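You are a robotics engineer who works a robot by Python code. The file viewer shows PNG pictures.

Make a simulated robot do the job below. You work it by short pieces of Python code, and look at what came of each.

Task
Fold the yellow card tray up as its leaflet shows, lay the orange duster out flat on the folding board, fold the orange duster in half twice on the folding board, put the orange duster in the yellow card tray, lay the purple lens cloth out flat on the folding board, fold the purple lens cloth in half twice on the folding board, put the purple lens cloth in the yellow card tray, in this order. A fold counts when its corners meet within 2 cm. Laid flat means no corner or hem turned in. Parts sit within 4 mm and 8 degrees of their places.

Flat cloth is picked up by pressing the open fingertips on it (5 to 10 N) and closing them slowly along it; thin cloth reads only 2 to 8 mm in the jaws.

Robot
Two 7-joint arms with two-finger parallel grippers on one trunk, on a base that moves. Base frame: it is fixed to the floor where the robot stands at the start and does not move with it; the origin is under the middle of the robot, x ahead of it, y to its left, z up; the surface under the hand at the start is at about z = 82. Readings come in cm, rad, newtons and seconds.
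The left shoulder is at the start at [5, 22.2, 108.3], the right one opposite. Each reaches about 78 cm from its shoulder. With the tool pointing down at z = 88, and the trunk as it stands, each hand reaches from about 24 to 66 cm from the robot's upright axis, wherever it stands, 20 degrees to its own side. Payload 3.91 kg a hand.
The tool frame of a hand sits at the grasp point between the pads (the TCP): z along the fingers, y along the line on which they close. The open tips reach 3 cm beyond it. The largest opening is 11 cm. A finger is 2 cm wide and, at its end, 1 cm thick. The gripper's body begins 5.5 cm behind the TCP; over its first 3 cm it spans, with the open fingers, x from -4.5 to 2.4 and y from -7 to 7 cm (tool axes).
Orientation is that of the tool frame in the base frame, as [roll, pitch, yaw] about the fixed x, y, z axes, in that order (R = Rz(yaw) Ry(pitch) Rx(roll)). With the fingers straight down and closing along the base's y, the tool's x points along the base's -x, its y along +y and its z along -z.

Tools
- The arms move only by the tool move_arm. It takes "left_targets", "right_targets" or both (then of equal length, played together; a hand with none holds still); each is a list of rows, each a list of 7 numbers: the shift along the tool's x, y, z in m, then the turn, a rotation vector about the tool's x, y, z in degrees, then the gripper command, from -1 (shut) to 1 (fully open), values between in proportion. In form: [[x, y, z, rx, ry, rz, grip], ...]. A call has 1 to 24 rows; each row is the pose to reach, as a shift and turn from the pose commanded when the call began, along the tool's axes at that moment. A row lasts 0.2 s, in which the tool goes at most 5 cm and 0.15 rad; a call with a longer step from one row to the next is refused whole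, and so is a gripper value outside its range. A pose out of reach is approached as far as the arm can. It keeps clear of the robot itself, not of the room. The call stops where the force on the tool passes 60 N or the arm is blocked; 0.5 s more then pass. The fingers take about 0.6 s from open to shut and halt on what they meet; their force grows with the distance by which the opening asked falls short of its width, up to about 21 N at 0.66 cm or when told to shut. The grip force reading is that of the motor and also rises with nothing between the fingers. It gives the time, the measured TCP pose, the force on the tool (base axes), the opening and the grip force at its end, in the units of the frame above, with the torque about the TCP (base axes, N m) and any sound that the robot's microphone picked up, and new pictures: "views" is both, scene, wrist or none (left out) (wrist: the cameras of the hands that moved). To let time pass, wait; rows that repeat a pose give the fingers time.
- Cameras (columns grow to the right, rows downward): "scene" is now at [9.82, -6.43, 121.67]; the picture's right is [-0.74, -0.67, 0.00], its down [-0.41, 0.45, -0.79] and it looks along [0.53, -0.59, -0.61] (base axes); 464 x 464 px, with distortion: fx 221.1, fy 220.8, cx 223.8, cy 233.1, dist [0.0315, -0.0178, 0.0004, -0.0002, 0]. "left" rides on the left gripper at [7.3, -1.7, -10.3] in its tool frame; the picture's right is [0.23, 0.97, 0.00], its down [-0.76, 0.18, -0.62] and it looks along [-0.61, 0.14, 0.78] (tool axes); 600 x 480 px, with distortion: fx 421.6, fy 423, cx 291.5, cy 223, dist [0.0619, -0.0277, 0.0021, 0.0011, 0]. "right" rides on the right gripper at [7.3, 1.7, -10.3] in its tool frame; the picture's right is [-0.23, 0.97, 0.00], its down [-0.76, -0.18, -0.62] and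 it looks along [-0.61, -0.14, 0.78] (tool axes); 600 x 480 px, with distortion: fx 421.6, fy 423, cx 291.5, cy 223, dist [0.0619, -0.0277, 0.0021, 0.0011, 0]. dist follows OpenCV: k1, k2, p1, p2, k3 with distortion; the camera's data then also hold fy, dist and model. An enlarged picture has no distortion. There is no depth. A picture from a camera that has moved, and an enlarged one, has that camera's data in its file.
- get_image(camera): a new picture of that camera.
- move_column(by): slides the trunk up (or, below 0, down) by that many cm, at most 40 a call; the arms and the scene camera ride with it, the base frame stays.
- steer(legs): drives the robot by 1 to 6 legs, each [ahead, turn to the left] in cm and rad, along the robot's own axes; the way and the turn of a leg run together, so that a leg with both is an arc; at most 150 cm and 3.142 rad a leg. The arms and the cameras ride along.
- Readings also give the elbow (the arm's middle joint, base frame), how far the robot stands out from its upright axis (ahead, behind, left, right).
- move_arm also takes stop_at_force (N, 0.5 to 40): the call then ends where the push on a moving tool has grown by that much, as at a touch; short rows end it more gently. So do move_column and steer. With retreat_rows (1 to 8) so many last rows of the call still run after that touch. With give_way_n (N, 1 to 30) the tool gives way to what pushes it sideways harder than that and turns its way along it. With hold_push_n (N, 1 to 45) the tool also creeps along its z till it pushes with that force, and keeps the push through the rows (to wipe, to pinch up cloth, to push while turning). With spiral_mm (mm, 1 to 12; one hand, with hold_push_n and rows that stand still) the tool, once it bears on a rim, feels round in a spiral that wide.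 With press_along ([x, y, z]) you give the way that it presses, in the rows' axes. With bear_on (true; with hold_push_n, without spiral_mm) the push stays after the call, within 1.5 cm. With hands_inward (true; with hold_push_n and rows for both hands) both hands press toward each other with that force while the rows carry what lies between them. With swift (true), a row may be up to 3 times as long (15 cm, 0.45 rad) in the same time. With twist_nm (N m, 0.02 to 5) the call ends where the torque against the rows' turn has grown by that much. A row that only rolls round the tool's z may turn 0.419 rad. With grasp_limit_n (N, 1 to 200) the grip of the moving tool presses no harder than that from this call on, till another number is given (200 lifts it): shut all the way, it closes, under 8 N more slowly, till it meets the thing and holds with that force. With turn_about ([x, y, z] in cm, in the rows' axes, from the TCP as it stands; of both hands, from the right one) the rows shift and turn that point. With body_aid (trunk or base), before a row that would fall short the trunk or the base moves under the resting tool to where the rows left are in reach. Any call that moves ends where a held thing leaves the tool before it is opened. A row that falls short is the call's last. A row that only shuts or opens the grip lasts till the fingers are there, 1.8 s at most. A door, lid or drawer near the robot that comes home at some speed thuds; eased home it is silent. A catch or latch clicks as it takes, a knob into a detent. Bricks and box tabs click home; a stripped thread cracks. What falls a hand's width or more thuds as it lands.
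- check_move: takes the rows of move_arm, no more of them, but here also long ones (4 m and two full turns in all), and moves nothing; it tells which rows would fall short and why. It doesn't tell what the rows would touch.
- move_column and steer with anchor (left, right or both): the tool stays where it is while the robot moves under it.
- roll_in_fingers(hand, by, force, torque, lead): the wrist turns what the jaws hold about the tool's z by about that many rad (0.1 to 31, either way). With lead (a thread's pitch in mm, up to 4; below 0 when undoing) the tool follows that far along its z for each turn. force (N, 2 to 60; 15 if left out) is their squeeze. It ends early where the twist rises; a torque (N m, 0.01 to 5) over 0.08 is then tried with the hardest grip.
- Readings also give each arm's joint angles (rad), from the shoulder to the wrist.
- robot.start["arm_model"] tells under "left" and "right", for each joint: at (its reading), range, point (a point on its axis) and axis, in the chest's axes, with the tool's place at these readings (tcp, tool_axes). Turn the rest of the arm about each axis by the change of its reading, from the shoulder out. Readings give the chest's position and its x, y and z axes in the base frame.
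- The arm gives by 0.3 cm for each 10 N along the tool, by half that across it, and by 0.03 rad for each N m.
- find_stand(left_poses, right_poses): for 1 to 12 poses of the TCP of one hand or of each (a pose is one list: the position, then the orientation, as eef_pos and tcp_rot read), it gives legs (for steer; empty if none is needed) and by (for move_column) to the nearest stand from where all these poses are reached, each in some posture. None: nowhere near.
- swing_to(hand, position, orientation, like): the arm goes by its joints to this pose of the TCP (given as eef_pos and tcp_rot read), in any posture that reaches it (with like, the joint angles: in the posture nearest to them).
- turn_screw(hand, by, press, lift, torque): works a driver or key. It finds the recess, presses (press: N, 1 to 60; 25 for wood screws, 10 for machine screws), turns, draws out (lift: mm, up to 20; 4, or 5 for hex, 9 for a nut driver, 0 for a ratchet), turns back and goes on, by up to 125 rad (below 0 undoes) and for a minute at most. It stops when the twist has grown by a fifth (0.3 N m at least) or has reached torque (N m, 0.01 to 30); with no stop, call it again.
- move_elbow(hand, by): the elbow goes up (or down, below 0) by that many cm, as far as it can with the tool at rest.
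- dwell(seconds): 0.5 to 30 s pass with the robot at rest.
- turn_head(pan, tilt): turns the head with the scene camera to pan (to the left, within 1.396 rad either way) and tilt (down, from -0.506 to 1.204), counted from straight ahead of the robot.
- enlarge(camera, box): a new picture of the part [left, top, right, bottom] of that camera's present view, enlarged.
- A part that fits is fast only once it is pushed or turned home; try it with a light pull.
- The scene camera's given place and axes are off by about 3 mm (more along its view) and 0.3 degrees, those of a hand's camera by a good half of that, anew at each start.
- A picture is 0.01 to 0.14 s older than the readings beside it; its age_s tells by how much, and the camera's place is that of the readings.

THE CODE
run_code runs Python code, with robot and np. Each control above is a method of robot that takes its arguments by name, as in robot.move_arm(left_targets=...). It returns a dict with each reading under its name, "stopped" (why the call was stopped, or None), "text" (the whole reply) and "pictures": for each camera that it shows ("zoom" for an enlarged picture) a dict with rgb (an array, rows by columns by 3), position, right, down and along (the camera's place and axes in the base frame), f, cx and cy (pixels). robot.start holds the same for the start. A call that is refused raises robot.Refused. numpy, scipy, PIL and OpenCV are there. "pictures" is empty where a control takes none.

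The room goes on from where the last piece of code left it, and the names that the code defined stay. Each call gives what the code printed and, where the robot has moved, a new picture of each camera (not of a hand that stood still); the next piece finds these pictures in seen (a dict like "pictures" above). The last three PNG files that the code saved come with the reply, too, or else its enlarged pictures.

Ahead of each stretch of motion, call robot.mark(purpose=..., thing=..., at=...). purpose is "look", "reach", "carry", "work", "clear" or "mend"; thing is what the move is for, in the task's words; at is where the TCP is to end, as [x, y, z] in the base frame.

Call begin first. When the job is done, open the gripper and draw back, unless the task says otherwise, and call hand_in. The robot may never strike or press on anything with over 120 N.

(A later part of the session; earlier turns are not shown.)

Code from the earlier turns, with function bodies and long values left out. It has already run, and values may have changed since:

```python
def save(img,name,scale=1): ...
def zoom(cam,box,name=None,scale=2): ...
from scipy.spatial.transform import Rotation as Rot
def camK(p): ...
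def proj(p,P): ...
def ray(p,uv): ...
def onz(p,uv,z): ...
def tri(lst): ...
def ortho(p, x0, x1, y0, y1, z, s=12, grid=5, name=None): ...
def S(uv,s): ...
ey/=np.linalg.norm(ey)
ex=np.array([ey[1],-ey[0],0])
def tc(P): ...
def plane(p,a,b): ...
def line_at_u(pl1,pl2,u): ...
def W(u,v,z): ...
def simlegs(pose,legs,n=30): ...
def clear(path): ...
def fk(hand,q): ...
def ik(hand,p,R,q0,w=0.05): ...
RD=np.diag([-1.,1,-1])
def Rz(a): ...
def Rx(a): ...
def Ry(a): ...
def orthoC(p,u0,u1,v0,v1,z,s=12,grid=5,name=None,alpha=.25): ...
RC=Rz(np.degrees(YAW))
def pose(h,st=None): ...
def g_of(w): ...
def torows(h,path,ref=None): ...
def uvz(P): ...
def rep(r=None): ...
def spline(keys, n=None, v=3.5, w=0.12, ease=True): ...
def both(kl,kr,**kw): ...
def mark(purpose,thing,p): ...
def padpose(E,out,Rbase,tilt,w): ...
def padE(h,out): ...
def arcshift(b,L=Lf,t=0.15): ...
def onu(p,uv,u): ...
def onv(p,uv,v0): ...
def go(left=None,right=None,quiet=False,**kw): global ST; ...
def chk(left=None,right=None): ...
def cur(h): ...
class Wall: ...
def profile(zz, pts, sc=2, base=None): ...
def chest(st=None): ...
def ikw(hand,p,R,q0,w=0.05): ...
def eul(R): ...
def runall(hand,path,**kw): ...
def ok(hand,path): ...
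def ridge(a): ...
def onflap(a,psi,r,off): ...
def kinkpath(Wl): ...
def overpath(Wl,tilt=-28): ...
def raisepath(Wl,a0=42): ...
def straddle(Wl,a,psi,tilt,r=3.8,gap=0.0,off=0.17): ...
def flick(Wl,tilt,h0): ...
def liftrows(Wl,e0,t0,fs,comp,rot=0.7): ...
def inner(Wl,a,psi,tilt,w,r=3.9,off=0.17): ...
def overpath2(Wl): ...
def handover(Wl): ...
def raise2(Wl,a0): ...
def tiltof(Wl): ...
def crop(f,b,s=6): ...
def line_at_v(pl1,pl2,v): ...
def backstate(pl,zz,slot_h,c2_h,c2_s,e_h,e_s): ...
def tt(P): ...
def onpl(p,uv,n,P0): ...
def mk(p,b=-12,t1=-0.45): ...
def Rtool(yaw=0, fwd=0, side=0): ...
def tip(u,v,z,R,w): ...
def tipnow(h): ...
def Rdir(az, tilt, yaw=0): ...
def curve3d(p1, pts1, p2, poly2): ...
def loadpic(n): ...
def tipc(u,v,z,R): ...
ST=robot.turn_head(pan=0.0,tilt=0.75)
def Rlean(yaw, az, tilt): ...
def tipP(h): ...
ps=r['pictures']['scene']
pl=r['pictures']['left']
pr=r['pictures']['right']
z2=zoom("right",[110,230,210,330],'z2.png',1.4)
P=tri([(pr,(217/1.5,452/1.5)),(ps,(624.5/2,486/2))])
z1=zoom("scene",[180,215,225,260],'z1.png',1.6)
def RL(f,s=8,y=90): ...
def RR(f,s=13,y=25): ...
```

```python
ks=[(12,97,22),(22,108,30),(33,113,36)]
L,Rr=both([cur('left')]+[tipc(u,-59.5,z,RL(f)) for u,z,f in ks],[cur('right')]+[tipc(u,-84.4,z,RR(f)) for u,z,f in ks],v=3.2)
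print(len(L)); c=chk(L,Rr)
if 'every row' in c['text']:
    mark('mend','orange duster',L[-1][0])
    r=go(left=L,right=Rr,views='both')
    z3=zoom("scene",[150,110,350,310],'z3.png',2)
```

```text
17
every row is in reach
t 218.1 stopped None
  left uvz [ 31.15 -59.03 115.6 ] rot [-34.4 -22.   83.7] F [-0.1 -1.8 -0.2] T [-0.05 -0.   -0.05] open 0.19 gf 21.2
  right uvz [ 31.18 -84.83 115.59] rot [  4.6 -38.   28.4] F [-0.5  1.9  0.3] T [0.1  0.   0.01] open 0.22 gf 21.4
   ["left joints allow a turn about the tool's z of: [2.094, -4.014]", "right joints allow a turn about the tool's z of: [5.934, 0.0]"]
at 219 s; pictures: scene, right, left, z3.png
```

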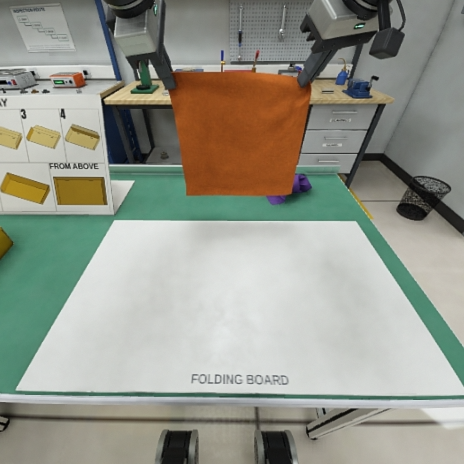

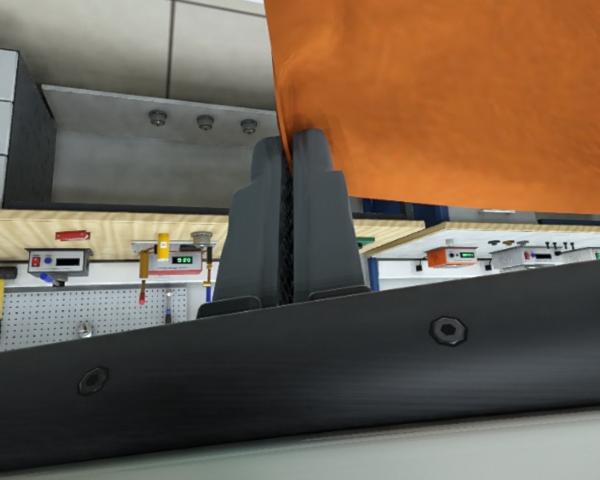

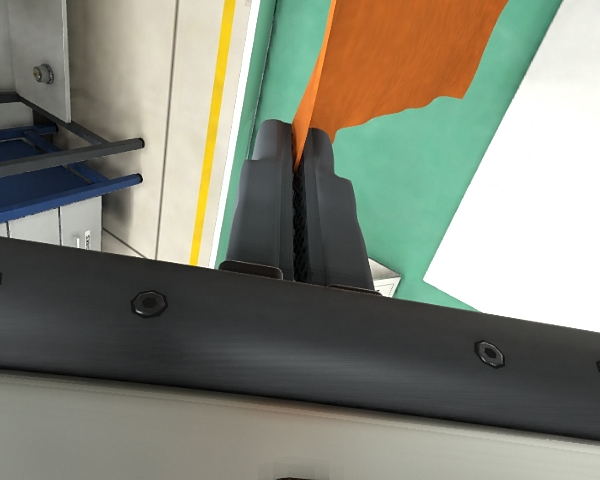

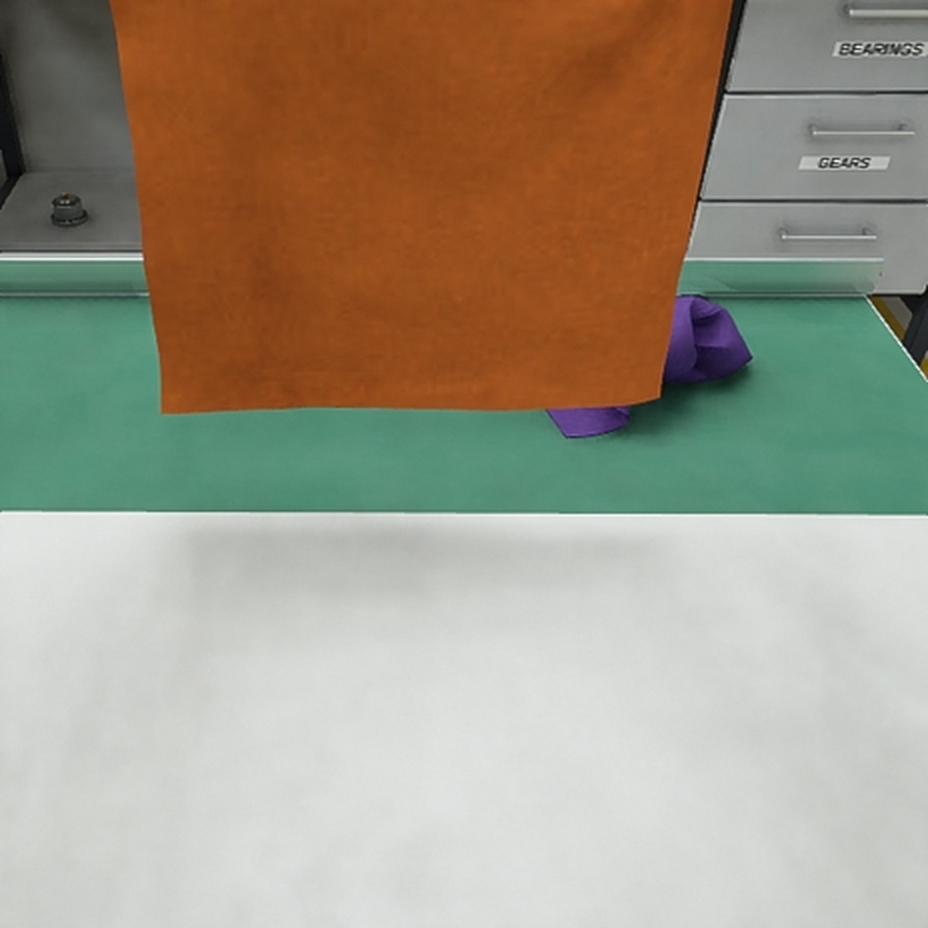

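```python
pl=seen['left'];ps=seen['scene'];pr=seen['right']
P,e=tri([(pl,(465,97)),(z3,(162/2,413/2))]); print('BL',uvz(P),e)
for u in (27,29,31,33): print(u,'BR',onu(z3,(660/2,399/2),u),'BL',onu(z3,(162/2,413/2),u))
z4=zoom("scene",[150,40,330,220],'z4.png',2)
```

```text
BL [ 32.8  -59.33  87.14] [np.float64(0.013574602047441877), np.float64(0.013574602047431578)]
27 BR [[  49.82312882 -116.69389414   91.96920596]] BL [[ 55.52636771 -91.99806376  91.10647193]]
29 BR [[  51.60842768 -117.85152008   90.6389196 ]] BL [[ 57.57033467 -92.03562026  89.73705663]]
31 BR [[  53.39372653 -119.00914602   89.30863325]] BL [[ 59.61430162 -92.07317676  88.36764132]]
33 BR [[  55.17902539 -120.16677196   87.9783469 ]] BL [[ 61.65826858 -92.11073326  86.99822601]]
at 221 s; pictures: z4.png
```

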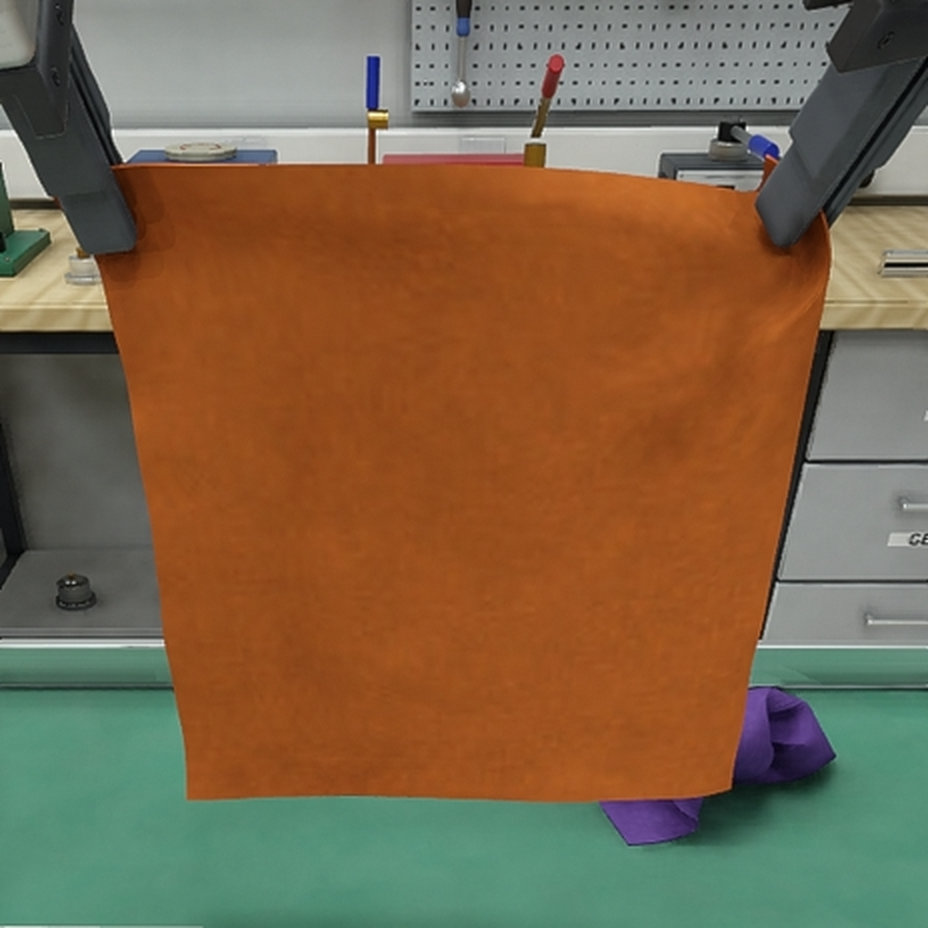

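```python
ks=[(31,107.4,34),(23,104.9,28),(10,93.8,15),(-1.5,83.6,0)]
L,Rr=both([cur('left')]+[tipc(u,-59.5,z,RL(f)) for u,z,f in ks],[cur('right')]+[tipc(u,-84.4,z,RR(f)) for u,z,f in ks],v=2.7)
print(len(L)); c=chk(L,Rr)
if 'every row' in c['text'] and len(L)<=24:
    mark('work','orange duster',L[-1][0])
    r=go(left=L,right=Rr,views='both')
    z3=zoom("scene",[150,200,350,400],'z3.png',2)
```

```text
22
every row is in reach
t 225.7 stopped None
  left uvz [ -1.63 -59.07  86.58] rot [-6.4  6.4 90. ] F [-1.1 -1.8  0.9] T [-0.04 -0.01 -0.01] open 0.19 gf 21.5
  right uvz [ -1.8  -84.95  86.62] rot [12.6 -3.  24.8] F [0.9 2.9 0. ] T [ 0.05 -0.03 -0.07] open 0.22 gf 21.0
   ["left joints allow a turn about the tool's z of: [2.967, -2.967]", "right joints allow a turn about the tool's z of: [5.061, -0.698]"]
at 226 s; pictures: scene, right, left, z3.png
```

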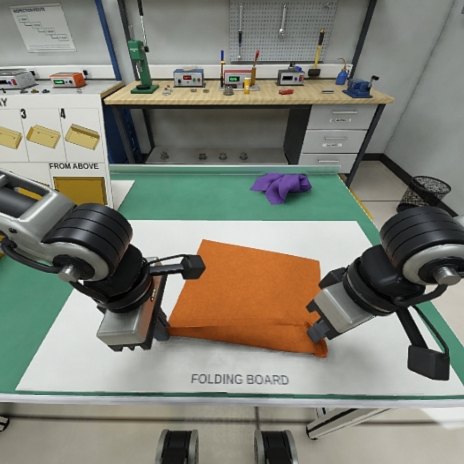

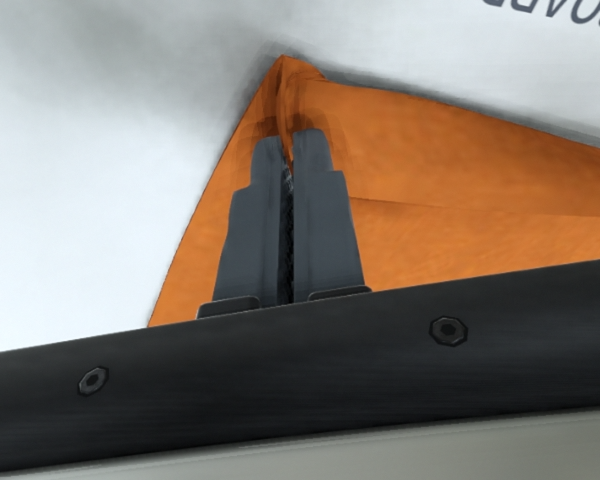

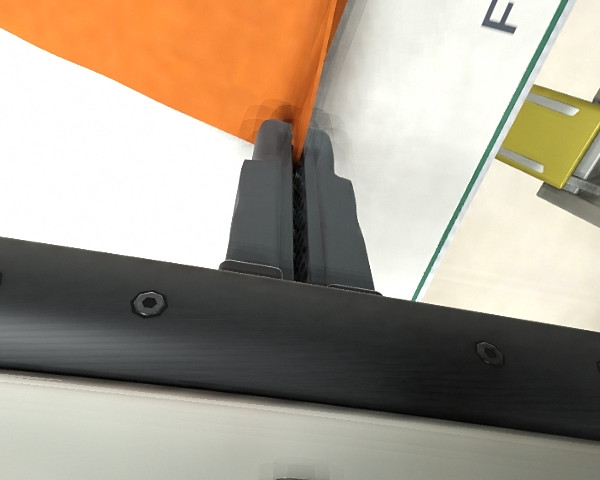

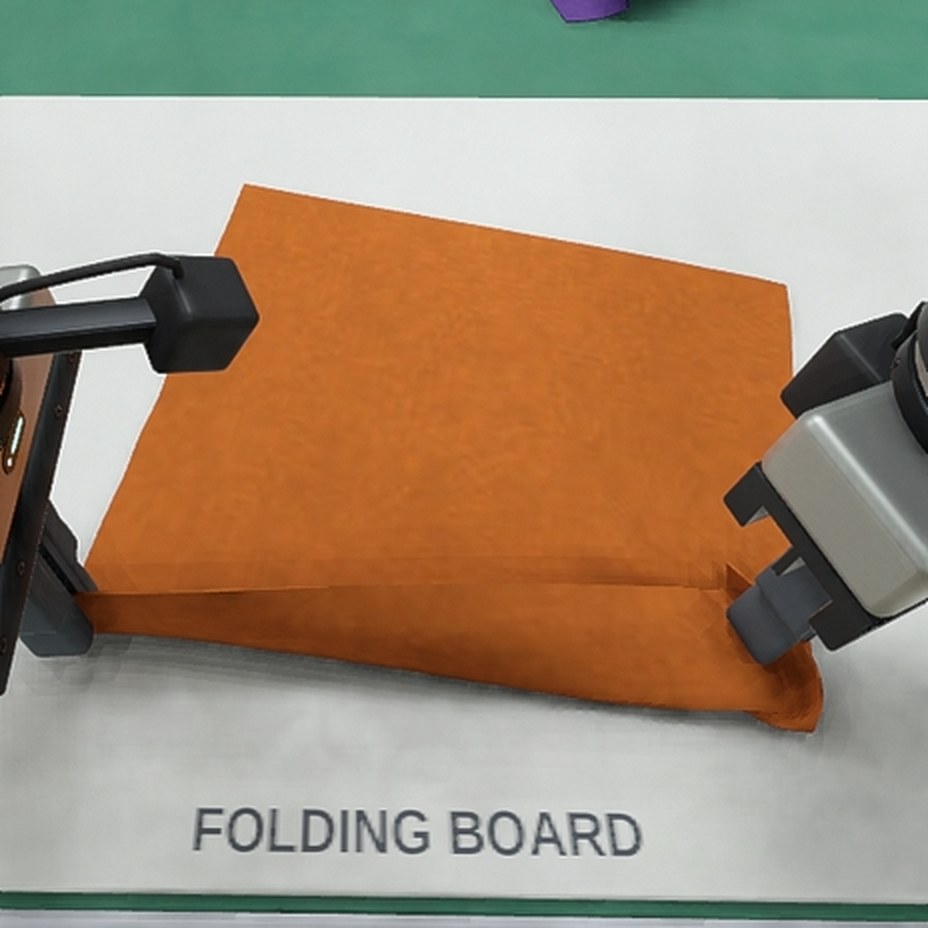

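```python
ps=seen['scene']
orthoC(z3,-12,30,-100,-52,82.4,s=20,name='o.png')
for n,uv in dict(FL=(246,184),FR=(787,286),roll=(812,731)).items(): print(n,uvz(onz(z3,(uv[0]/2,uv[1]/2),82.45)[0]))
```

```text
FL [ 22.17 -64.69  82.45]
FR [ 15.16 -91.4   82.45]
roll [ -4.63 -86.06  82.45]
at 226 s; pictures: o.png
```

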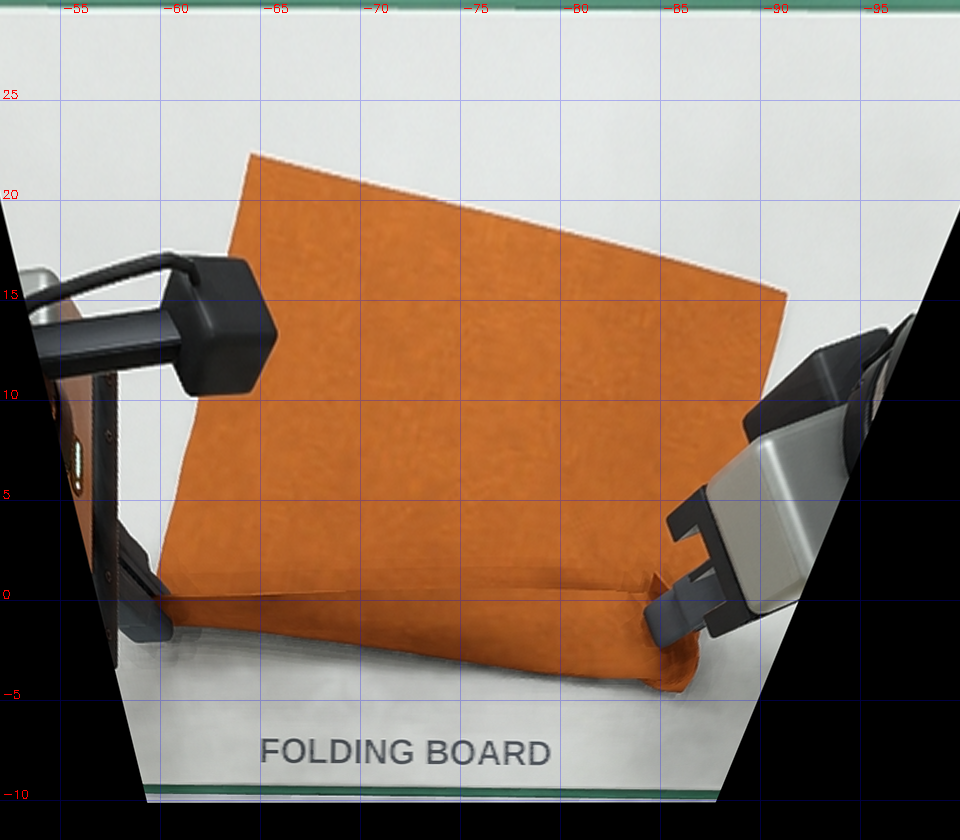

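```python
def T(u,v,z,R,w):
    p,R_,g=tipc(u,v,z,R); return (p,R_,g_of(w))
def RH(h,yaw,f=0,s=5):
    # yaw: turn of the work about the vertical; cameras face inward, closing along the work's u
    return RC@Rz(yaw)@Ry(-f)@Rx(-s if h=='left' else s)@Rz(90 if h=='left' else -90)@RD
print(g_of(5),g_of(0),g_of(11))
kl=[cur('left'),T(-1.8,-59.5,84.2,RL(0),4),T(-1.5,-58.5,90,RL(0),5),T(8,-61,94,RH('left',-7),5),T(17.3,-66,89,RH('left',-14.7),5)]
kr=[cur('right'),T(-2.2,-84.4,84.6,RR(-3),3.5),T(-4,-85.5,91,RR(-5,10,15),4.5),T(3,-89,96,RR(0,6,-40),5),T(11.7,-87.6,89,RH('right',-14.7),5)]
L0=[kl[1]]*1; 
L=[(kl[0][0],kl[0][1],g_of(2)),kl[1],kl[1]]; Rr=[(kr[0][0],kr[0][1],g_of(2)),kr[1],kr[1]]
L2,R2=both(kl[1:],kr[1:],w=0.135)
print(len(L2)); c=chk(L+L2[:20],Rr+R2[:20]); c=chk(L2[-3:],R2[-3:])
```

```text
-0.09090909090909094 -1.0 1.0
22
every row is in reach
every row is in reach
at 226 s; pictures: scene
```

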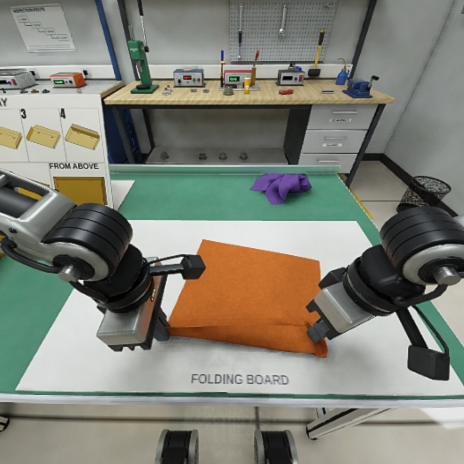

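```python
mark('clear','orange duster',kl[2][0])
La,Ra=both(kl[1:3],kr[1:3])
r=go(left=L[:2]+La,right=Rr[:2]+Ra,views='both')
z3=zoom("scene",[140,210,360,430],'z3.png',2)
```

```text
t 228.1 stopped None
  left uvz [ -1.47 -58.05  92.97] rot [-6.4  6.6 89.8] F [ 0.5 -1.2  0.4] T [ 0.01  0.   -0.01] open 4.99 gf 0.0
  right uvz [ -3.86 -85.85  94.07] rot [10.4  3.7 14.3] F [-0.4  0.2  0.6] T [-0.03 -0.01 -0.01] open 4.48 gf 0.1
   ["left joints allow a turn about the tool's z of: [2.967, -3.316]", "right joints allow a turn about the tool's z of: [5.061, -1.047]"]
at 228 s; pictures: scene, right, left, z3.png
```

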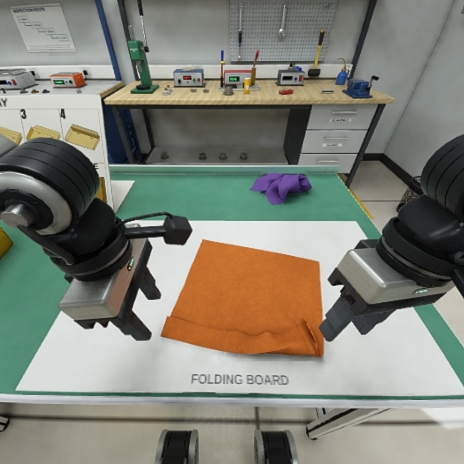

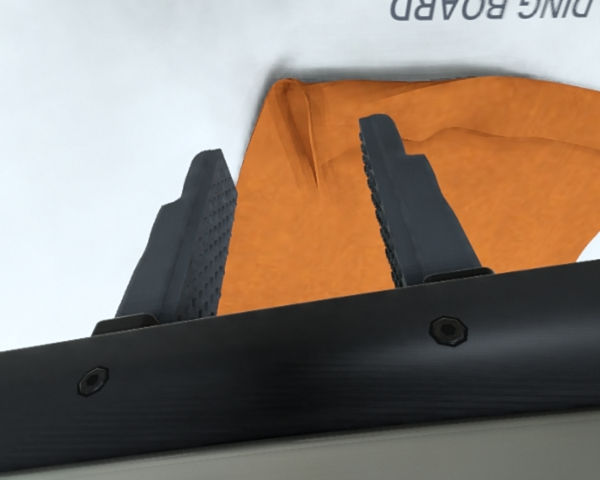

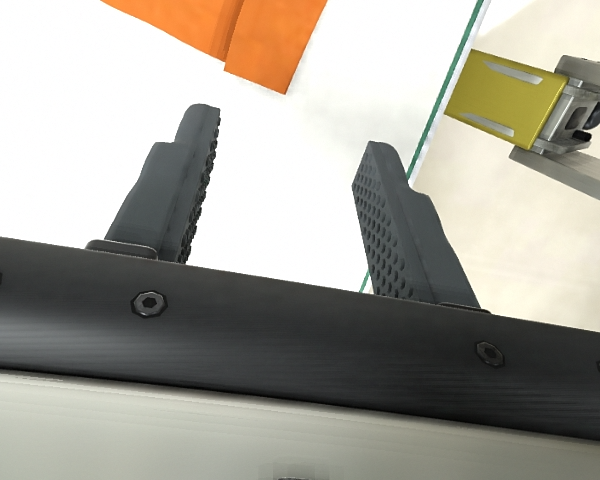

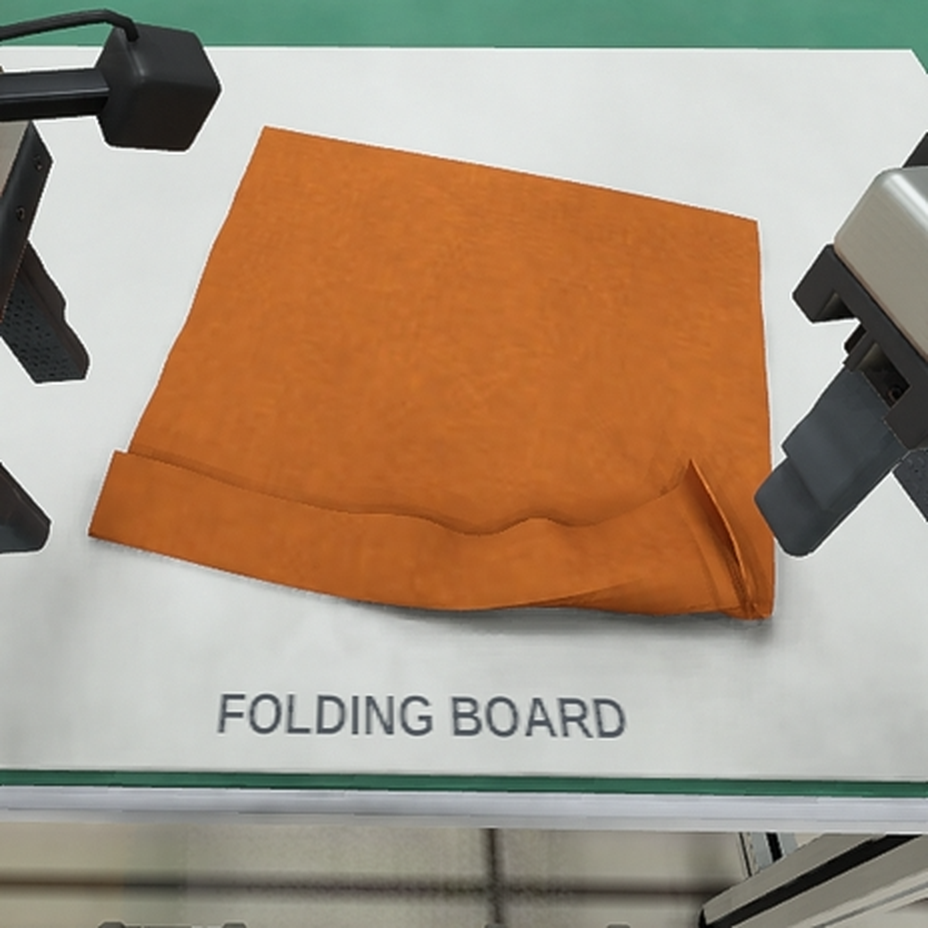

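```python
pl=seen['left'];pr=seen['right']
orthoC(z3,-12,30,-100,-52,82.5,s=20,name='o.png')
for n,uv in dict(FL=(264,127),FR=(758,221),bandL_near=(89,536),bandL_far=(116,451),cornerR=(695,460),nearR=(771,616)).items(): print(n,uvz(onz(z3,(uv[0]/2,uv[1]/2),82.6)[0]))
for n,a,b in [('bandL_far',(224,70),(116,451)),('bandL_near',(286,95),(89,536))]:
    P,e=tri([(pl,a),(z3,(b[0]/2,b[1]/2))]); print(n,uvz(P),e)
P,e=tri([(pr,(318,187)),(z3,(695/2,460/2))]); print('cornerR',uvz(P),e)
a=zoom('left',[170,0,340,136],'zl.png',1.4)
b=zoom('right',[230,50,420,202],'zr.png',1.4)
```

```text
FL [ 21.95 -64.61  82.6 ]
FR [ 14.89 -91.29  82.6 ]
bandL_near [ -1.46 -59.21  82.6 ]
bandL_far [  2.12 -59.63  82.6 ]
cornerR [  1.73 -84.47  82.6 ]
nearR [ -4.42 -85.73  82.6 ]
bandL_far [  1.64 -59.64  83.56] [np.float64(0.24646637955072362), np.float64(0.24646637955072595)]
bandL_near [ -1.48 -58.96  82.63] [np.float64(0.25368033325991285), np.float64(0.2536803332599272)]
cornerR [ -0.11 -83.04  86.41] [np.float64(0.0127011294059526), np.float64(0.012701129405969158)]
at 228 s; pictures: o.png, zl.png, zr.png
```

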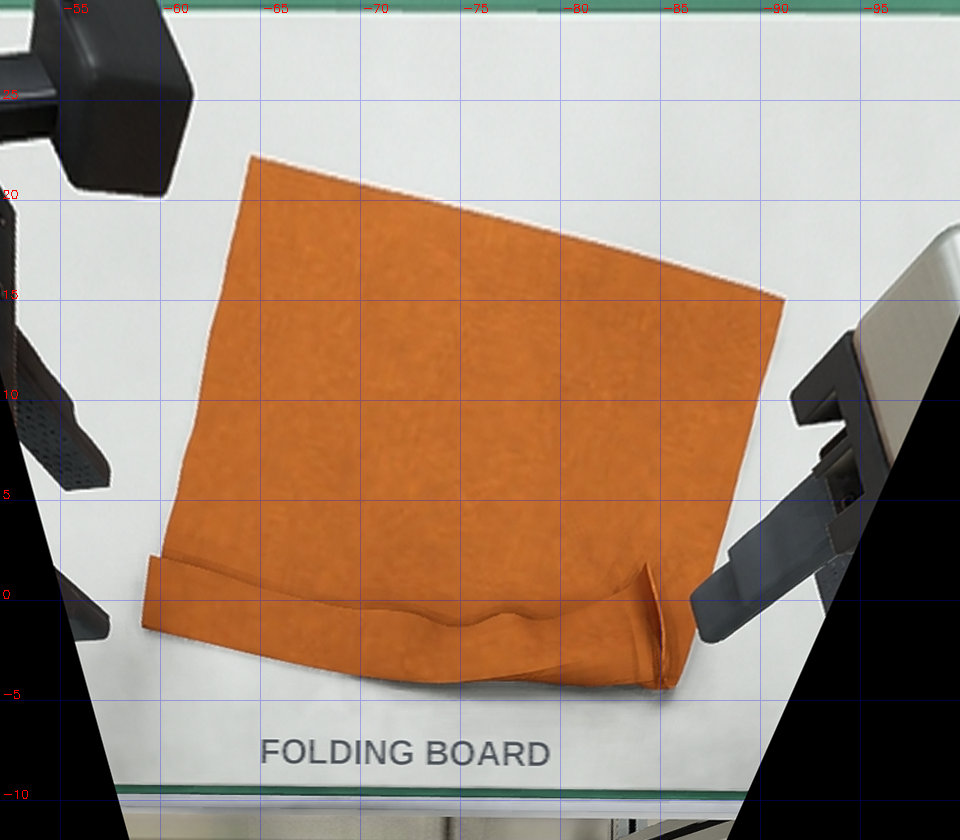

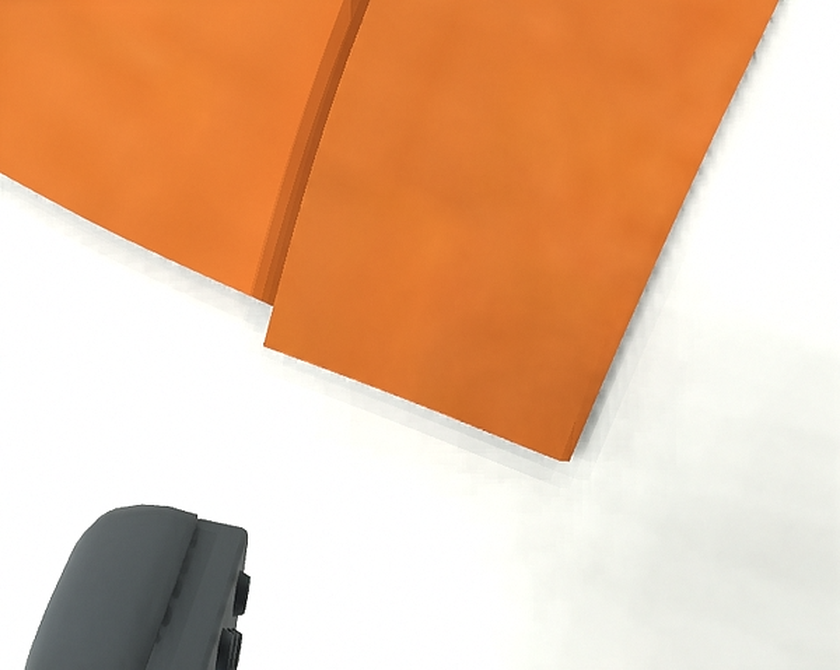

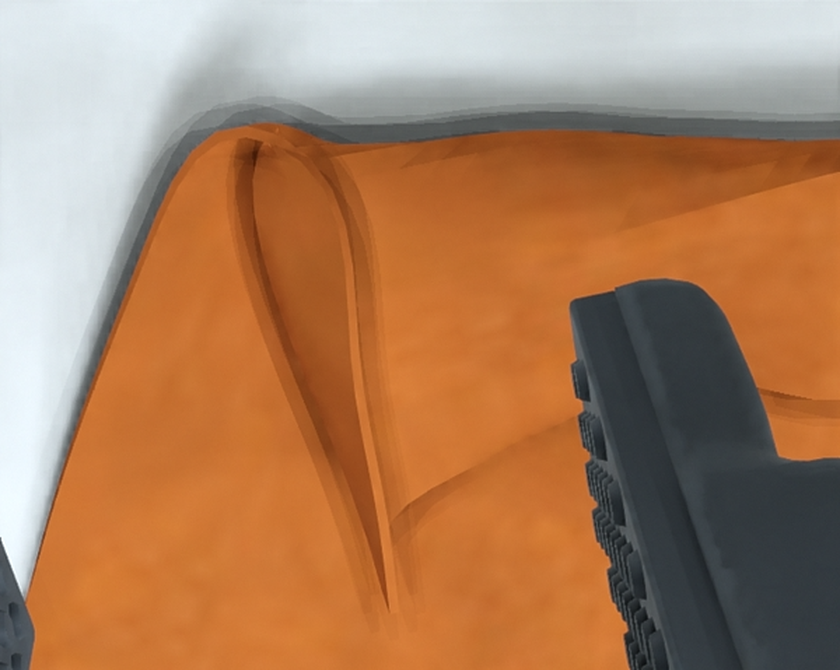

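```python
FL=np.array([22.15,-64.68]);FR=np.array([15.15,-91.4])
a=(FL-FR)/np.linalg.norm(FL-FR); b=np.array([a[1],-a[0]]); yw=np.degrees(np.arctan2(b[1],b[0])); print(a,b,yw)
cl=FL-1.2*a-0.7*b; cr=FR+1.2*a-0.7*b
kl=[cur('left'),T(9,-61,93,RH('left',-7),5.2),T(cl[0],cl[1],86,RH('left',yw,0,2),5.2)]
kr=[cur('right'),T(4,-89,95,RR(0,6,-45),5.2),T(cr[0],cr[1],86,RH('right',yw,0,2),5.2)]
L,Rr=both(kl,kr,w=0.135); print(len(L)); c=chk(L,Rr)
if 'every row' in c['text']:
    mark('mend','orange duster',L[-1][0])
    r=go(left=L,right=Rr,views='both')
```

```text
[0.25342392 0.96735532] [ 0.96735532 -0.25342392] -14.680215276766786
20
every row is in reach
t 232.5 stopped None
  left uvz [ 21.15 -65.57  89.1 ] rot [-1.2  1.8 75.5] F [-0.7  0.4 -0.2] T [ 0.04 -0.01 -0.02] open 5.17 gf 0.1
  right uvz [ 14.76 -90.09  89.02] rot [   2.     1.4 -105. ] F [ 0.1 -0.4  0.3] T [ 0.01  0.   -0.03] open 5.19 gf 0.1
   ["left joints allow a turn about the tool's z of: [2.094, -4.014]", "right joints allow a turn about the tool's z of: [3.316, -2.618]"]
at 233 s; pictures: scene, right, left
```

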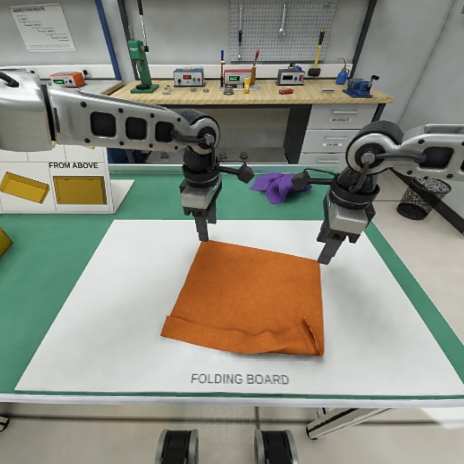

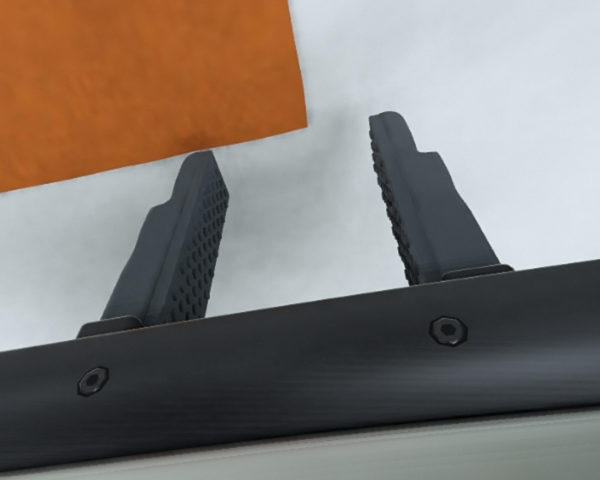

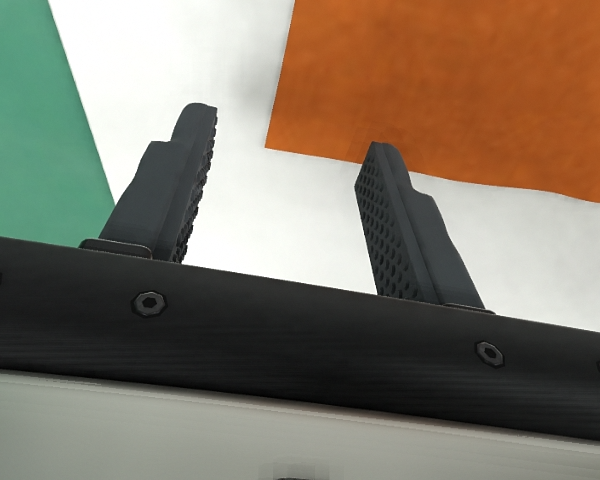

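```python
pl=seen['left'];pr=seen['right']
def C(p,uv,z=82.45): return uvz(onz(p,uv,z)[0])
print(C(pl,(265,147)),C(pr,(307,127)))
print(tipnow('left'),tipnow('right'))
```

```text
[ 22.16 -64.07  82.45] [ 14.93 -90.78  82.45]
[ 21.11 -65.67  86.1 ] [ 14.79 -89.98  86.02]
at 233 s; pictures: none, as the robot has not moved
```

```python
FL=np.array([22.16,-64.1]);FR=np.array([14.95,-90.8])
cl=FL-1.2*a-0.7*b; cr=FR+1.2*a-0.7*b
RLp=RH('left',yw,0,2);RRp=RH('right',yw,0,2)
mark('mend','orange duster',T(cl[0],cl[1],82.4,RLp,5.2)[0])
L,Rr=both([cur('left'),T(cl[0],cl[1],82.75,RLp,5.2)],[cur('right'),T(cr[0],cr[1],82.75,RRp,5.2)],v=2)
r=go(left=L,right=Rr,quiet=True)
r=go(left=[L[-1]]*4,right=[Rr[-1]]*4,hold_push_n=6,views='wrist')
print(r['text'][:600]); print(tipnow('left'),tipnow('right'))
```

```text
t 234.6 stopped None
  left uvz [ 21.17 -64.98  85.51] rot [-1.3  1.7 75.5] F [-0.4 -0.3  7.4] T [0.13 0.2  0.  ] open 5.2 gf 0.8
  right uvz [ 14.4  -89.45  85.49] rot [   2.     1.6 -104.8] F [ 1.2 -0.7  6. ] T [-0.    0.18  0.03] open 5.2 gf 0.0
   ["left joints allow a turn about the tool's z of: [2.094, -4.014]", "right joints allow a turn about the tool's z of: [3.316, -2.618]"]
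time: 234.6
left_eef_pos: [48.85, -94.98, 85.51]
left_tcp_rot: [3.141, -0.035, -2.05]
left_wrist_force: [-0.5, -0.2, 7.4]
left_mean force: [-0.28, 0.32, 3.37]
left_torque: [0.17, 0.17, 0.0]
left_opening: 5.2
left_finger_force: 0.8
left_joint angles: [1.777, 0.222, -2.049, 1.304, -1.216, 1.199, -0.859]
left_elbow: [37.57, -69.51, 113.88]
right_eef_pos: [36.75, -117.3, 85.49]
right_tcp_rot: [-3.141, -0.038, 1.086]
right_wrist_force: [1.0, -0.9, 6.0]
right_mean force: [0.09, -0.41, 3.65]
right_torque: [0.04, 0.18, 0.03]
right_opening: 5.2
right_finger_force: 0.0
right_joint angles: [1.721, 0.813,
[ 21.14 -65.08  82.51] [ 14.43 -89.34  82.49]
at 235 s; pictures: scene, right, left
```

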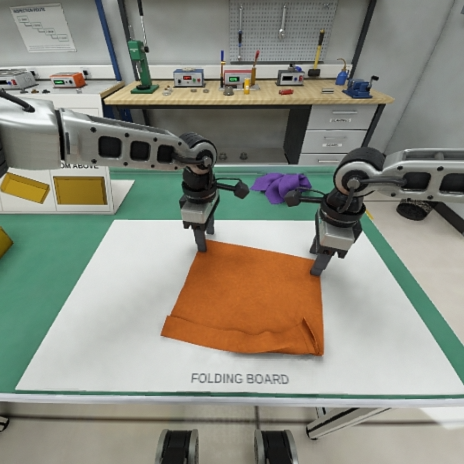

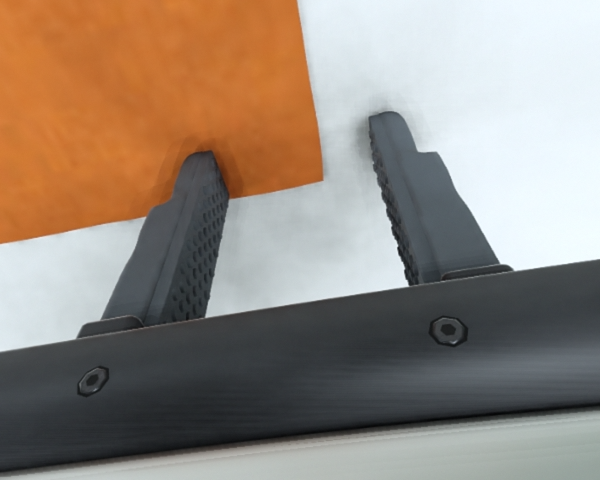

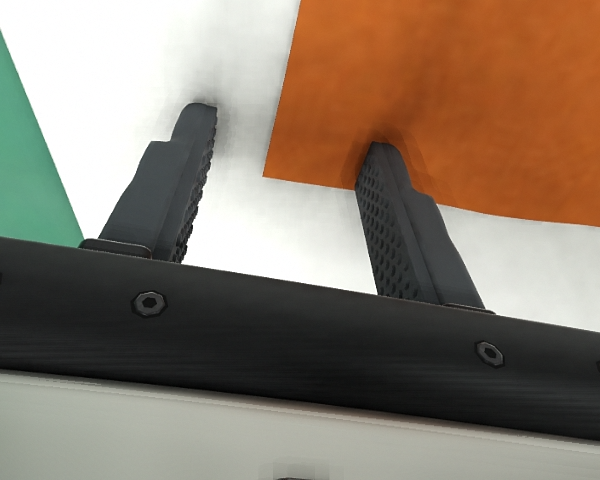

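```python
def pinch_rows(h,inward,w0,tilt=3.0,n=7,dz=0.0,hold=2):
    # inward: (du,dv) direction from the edge into the cloth; keeps the inner fingertip still
    p,R=pose(h)[:2]
    d=inward[0]*ex+inward[1]*ey; d=np.array([d[0],d[1],0.]); d/=np.linalg.norm(d)
    sg=np.sign(R[:,1]@d)
    Pin=p+R@np.array([0,sg*w0/2,3.0])+np.array([0,0,dz])
    ax=np.cross(np.array([0,0,-1.]),d)   # turns 'down' toward d
    R2=Rot.from_rotvec(ax*np.radians(tilt)).as_matrix()@R
    rows=[]
    for i in range(1,n+1):
        w=w0*(1-i/n)+0.2*i/n
        rows.append((Pin-R2@np.array([0,sg*w/2,3.0]),R2,g_of(w)))
    rows+= [(rows[-1][0],R2,-1.0)]*hold
    return rows
print(ex,ey,pose('left')[0])
L=pinch_rows('left',-b,5.2);Rr=pinch_rows('right',-b,5.2)
print([uvz(x[0]) for x in L][::4], L[-1][1][:,2]@ex)
r=go(left=L,right=Rr,views='both')
```

```text
[ 0.97435487 -0.22501687  0.        ] [0.22501687 0.97435487 0.        ] [ 48.85 -94.98  85.51]
[array([ 20.97, -64.93,  85.39]), array([ 19.59, -64.57,  85.46]), array([ 18.9, -64.4,  85.5])] -0.05990315550638704
t 236.9 stopped None
  left uvz [ 19.   -64.48  85.4 ] rot [ 0.7  3.4 75.4] F [ 0.8 -0.7  6.9] T [ 0.01 -0.01  0.  ] open 0.27 gf 13.6
  right uvz [ 12.29 -88.81  85.42] rot [  -0.4    4.  -104.7] F [ 0.6 -1.4  5.4] T [-0.05  0.06  0.02] open 0.29 gf 20.2
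   ["left joints allow a turn about the tool's z of: [2.094, -4.014]", "right joints allow a turn about the tool's z of: [3.316, -2.618]"]
at 237 s; pictures: scene, right, left
```

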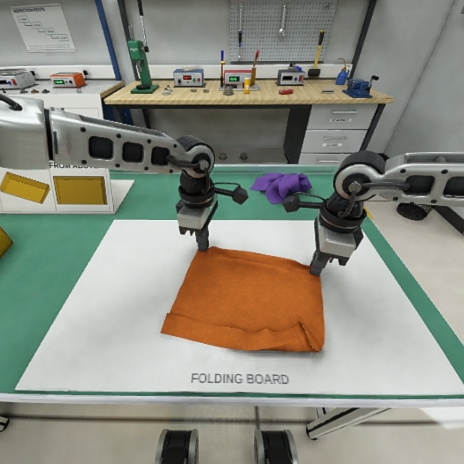

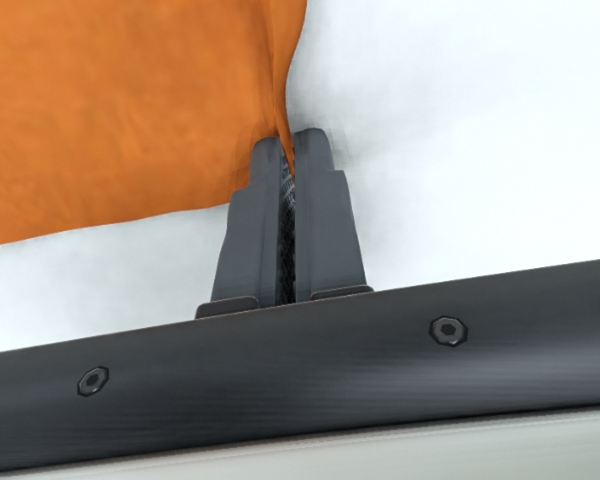

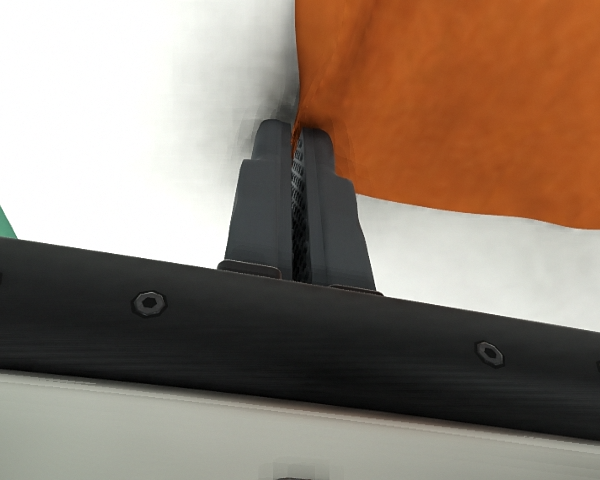

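```python
a1=zoom('left',[220,60,380,188],'zl.png',1.4)
a2=zoom('right',[210,60,370,188],'zr.png',1.4)
z3=zoom("scene",[150,200,350,400],'z3.png',2)
print(ST['left_opening'],ST['right_opening'])
```

```text
0.27 0.29
at 237 s; pictures: zl.png, zr.png, z3.png
```

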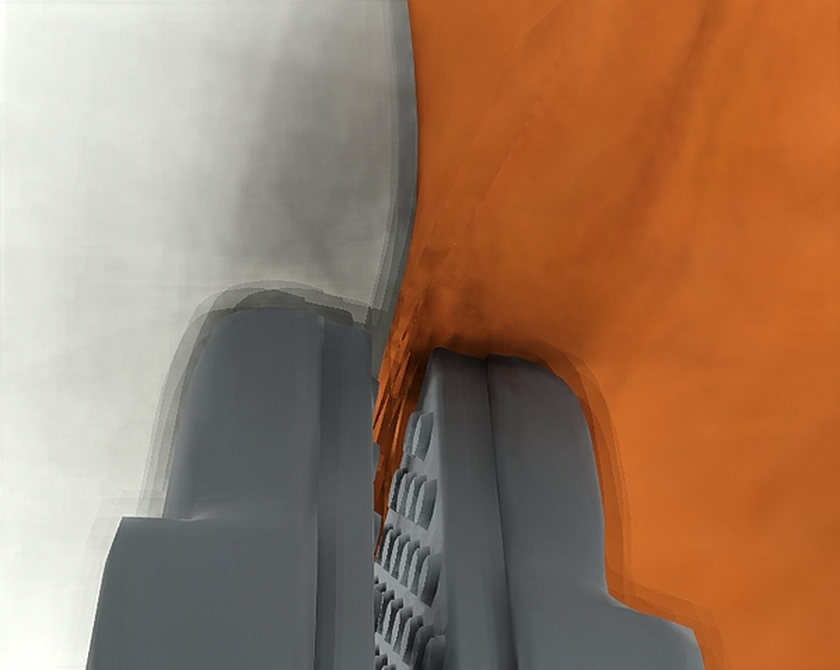

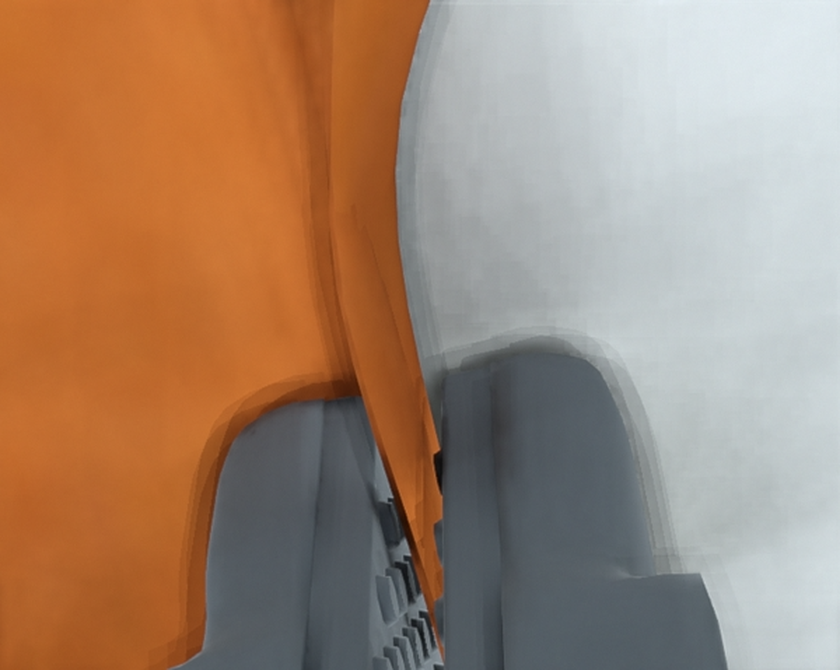

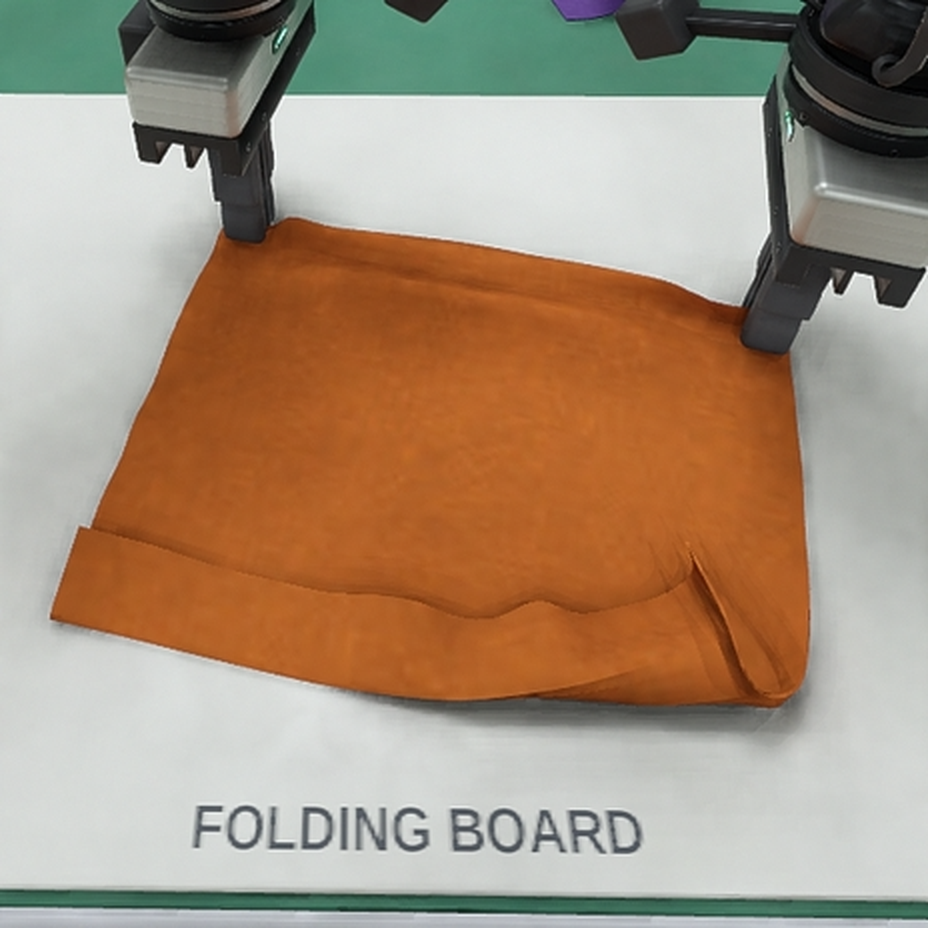

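```python
def pair(u,z,f,yaw=0,vc=-70,sep=25.0,s=3,w=0):
    c=np.array([u,vc]); aa=np.array([-np.sin(np.radians(yaw)),np.cos(np.radians(yaw))])
    l=c+aa*sep/2; r_=c-aa*sep/2
    return T(l[0],l[1],z,RH('left',yaw,f,s),w),T(r_[0],r_[1],z,RH('right',yaw,f,s),w)
def pairs(ks,**kw):
    return both([cur('left')]+[k[0] for k in ks],[cur('right')]+[k[1] for k in ks],**kw)
print(tipnow('left'),tipnow('right'))
up=[pair(14,92,-5,-12,-76),pair(6,104,-10,-6,-73),pair(-6,111,-15)]
L,Rr=pairs(up); print(len(L)); c=chk(L,Rr)
for f in (-10,-15,-20,-25):
    e=pair(24.2,83.3,f); print(f); c=chk([L[-1],pair(10,97,-15)[0],e[0]],[Rr[-1],pair(10,97,-15)[1],e[1]])
```

```text
[ 18.85 -64.55  82.4 ] [ 12.17 -88.67  82.43]
15
every row is in reach
-10
every row is in reach
-15
every row is in reach
-20
every row is in reach
-25
every row is in reach
at 237 s; pictures: scene
```

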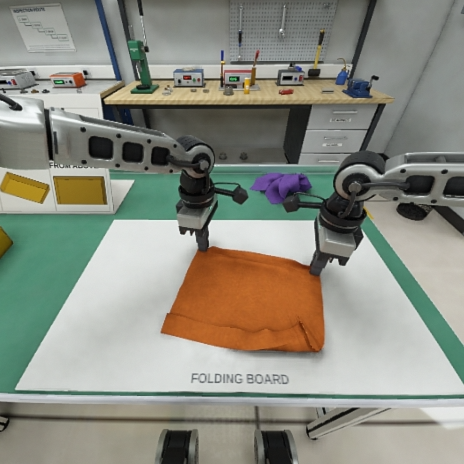

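```python
up=[pair(15.3,86,-4,-14.7,-76.6),pair(12.5,94,-6,-11,-75.5),pair(5,104.5,-10,-5,-72.5),pair(-6,111,-15)]
L,Rr=pairs(up,v=3.2); print(len(L)); c=chk(L,Rr)
if 'every row' in c['text']:
    mark('mend','orange duster',L[-1][0])
    r=go(left=L,right=Rr,views='both')
```

```text
16
every row is in reach
t 240.6 stopped None
  left uvz [ -5.23 -57.21 113.58] rot [ 9.2 13.9 89.6] F [ 0.2  0.3 -0.1] T [-0.01 -0.01 -0.01] open 0.27 gf 13.5
  right uvz [ -5.2  -82.46 113.62] rot [ -9.8  13.5 -90. ] F [-0.8 -0.3  0.2] T [-0.03  0.   -0.06] open 0.29 gf 19.6
   ["left joints allow a turn about the tool's z of: [3.142, -3.665]", "right joints allow a turn about the tool's z of: [3.665, -3.142]"]
at 241 s; pictures: scene, right, left
```

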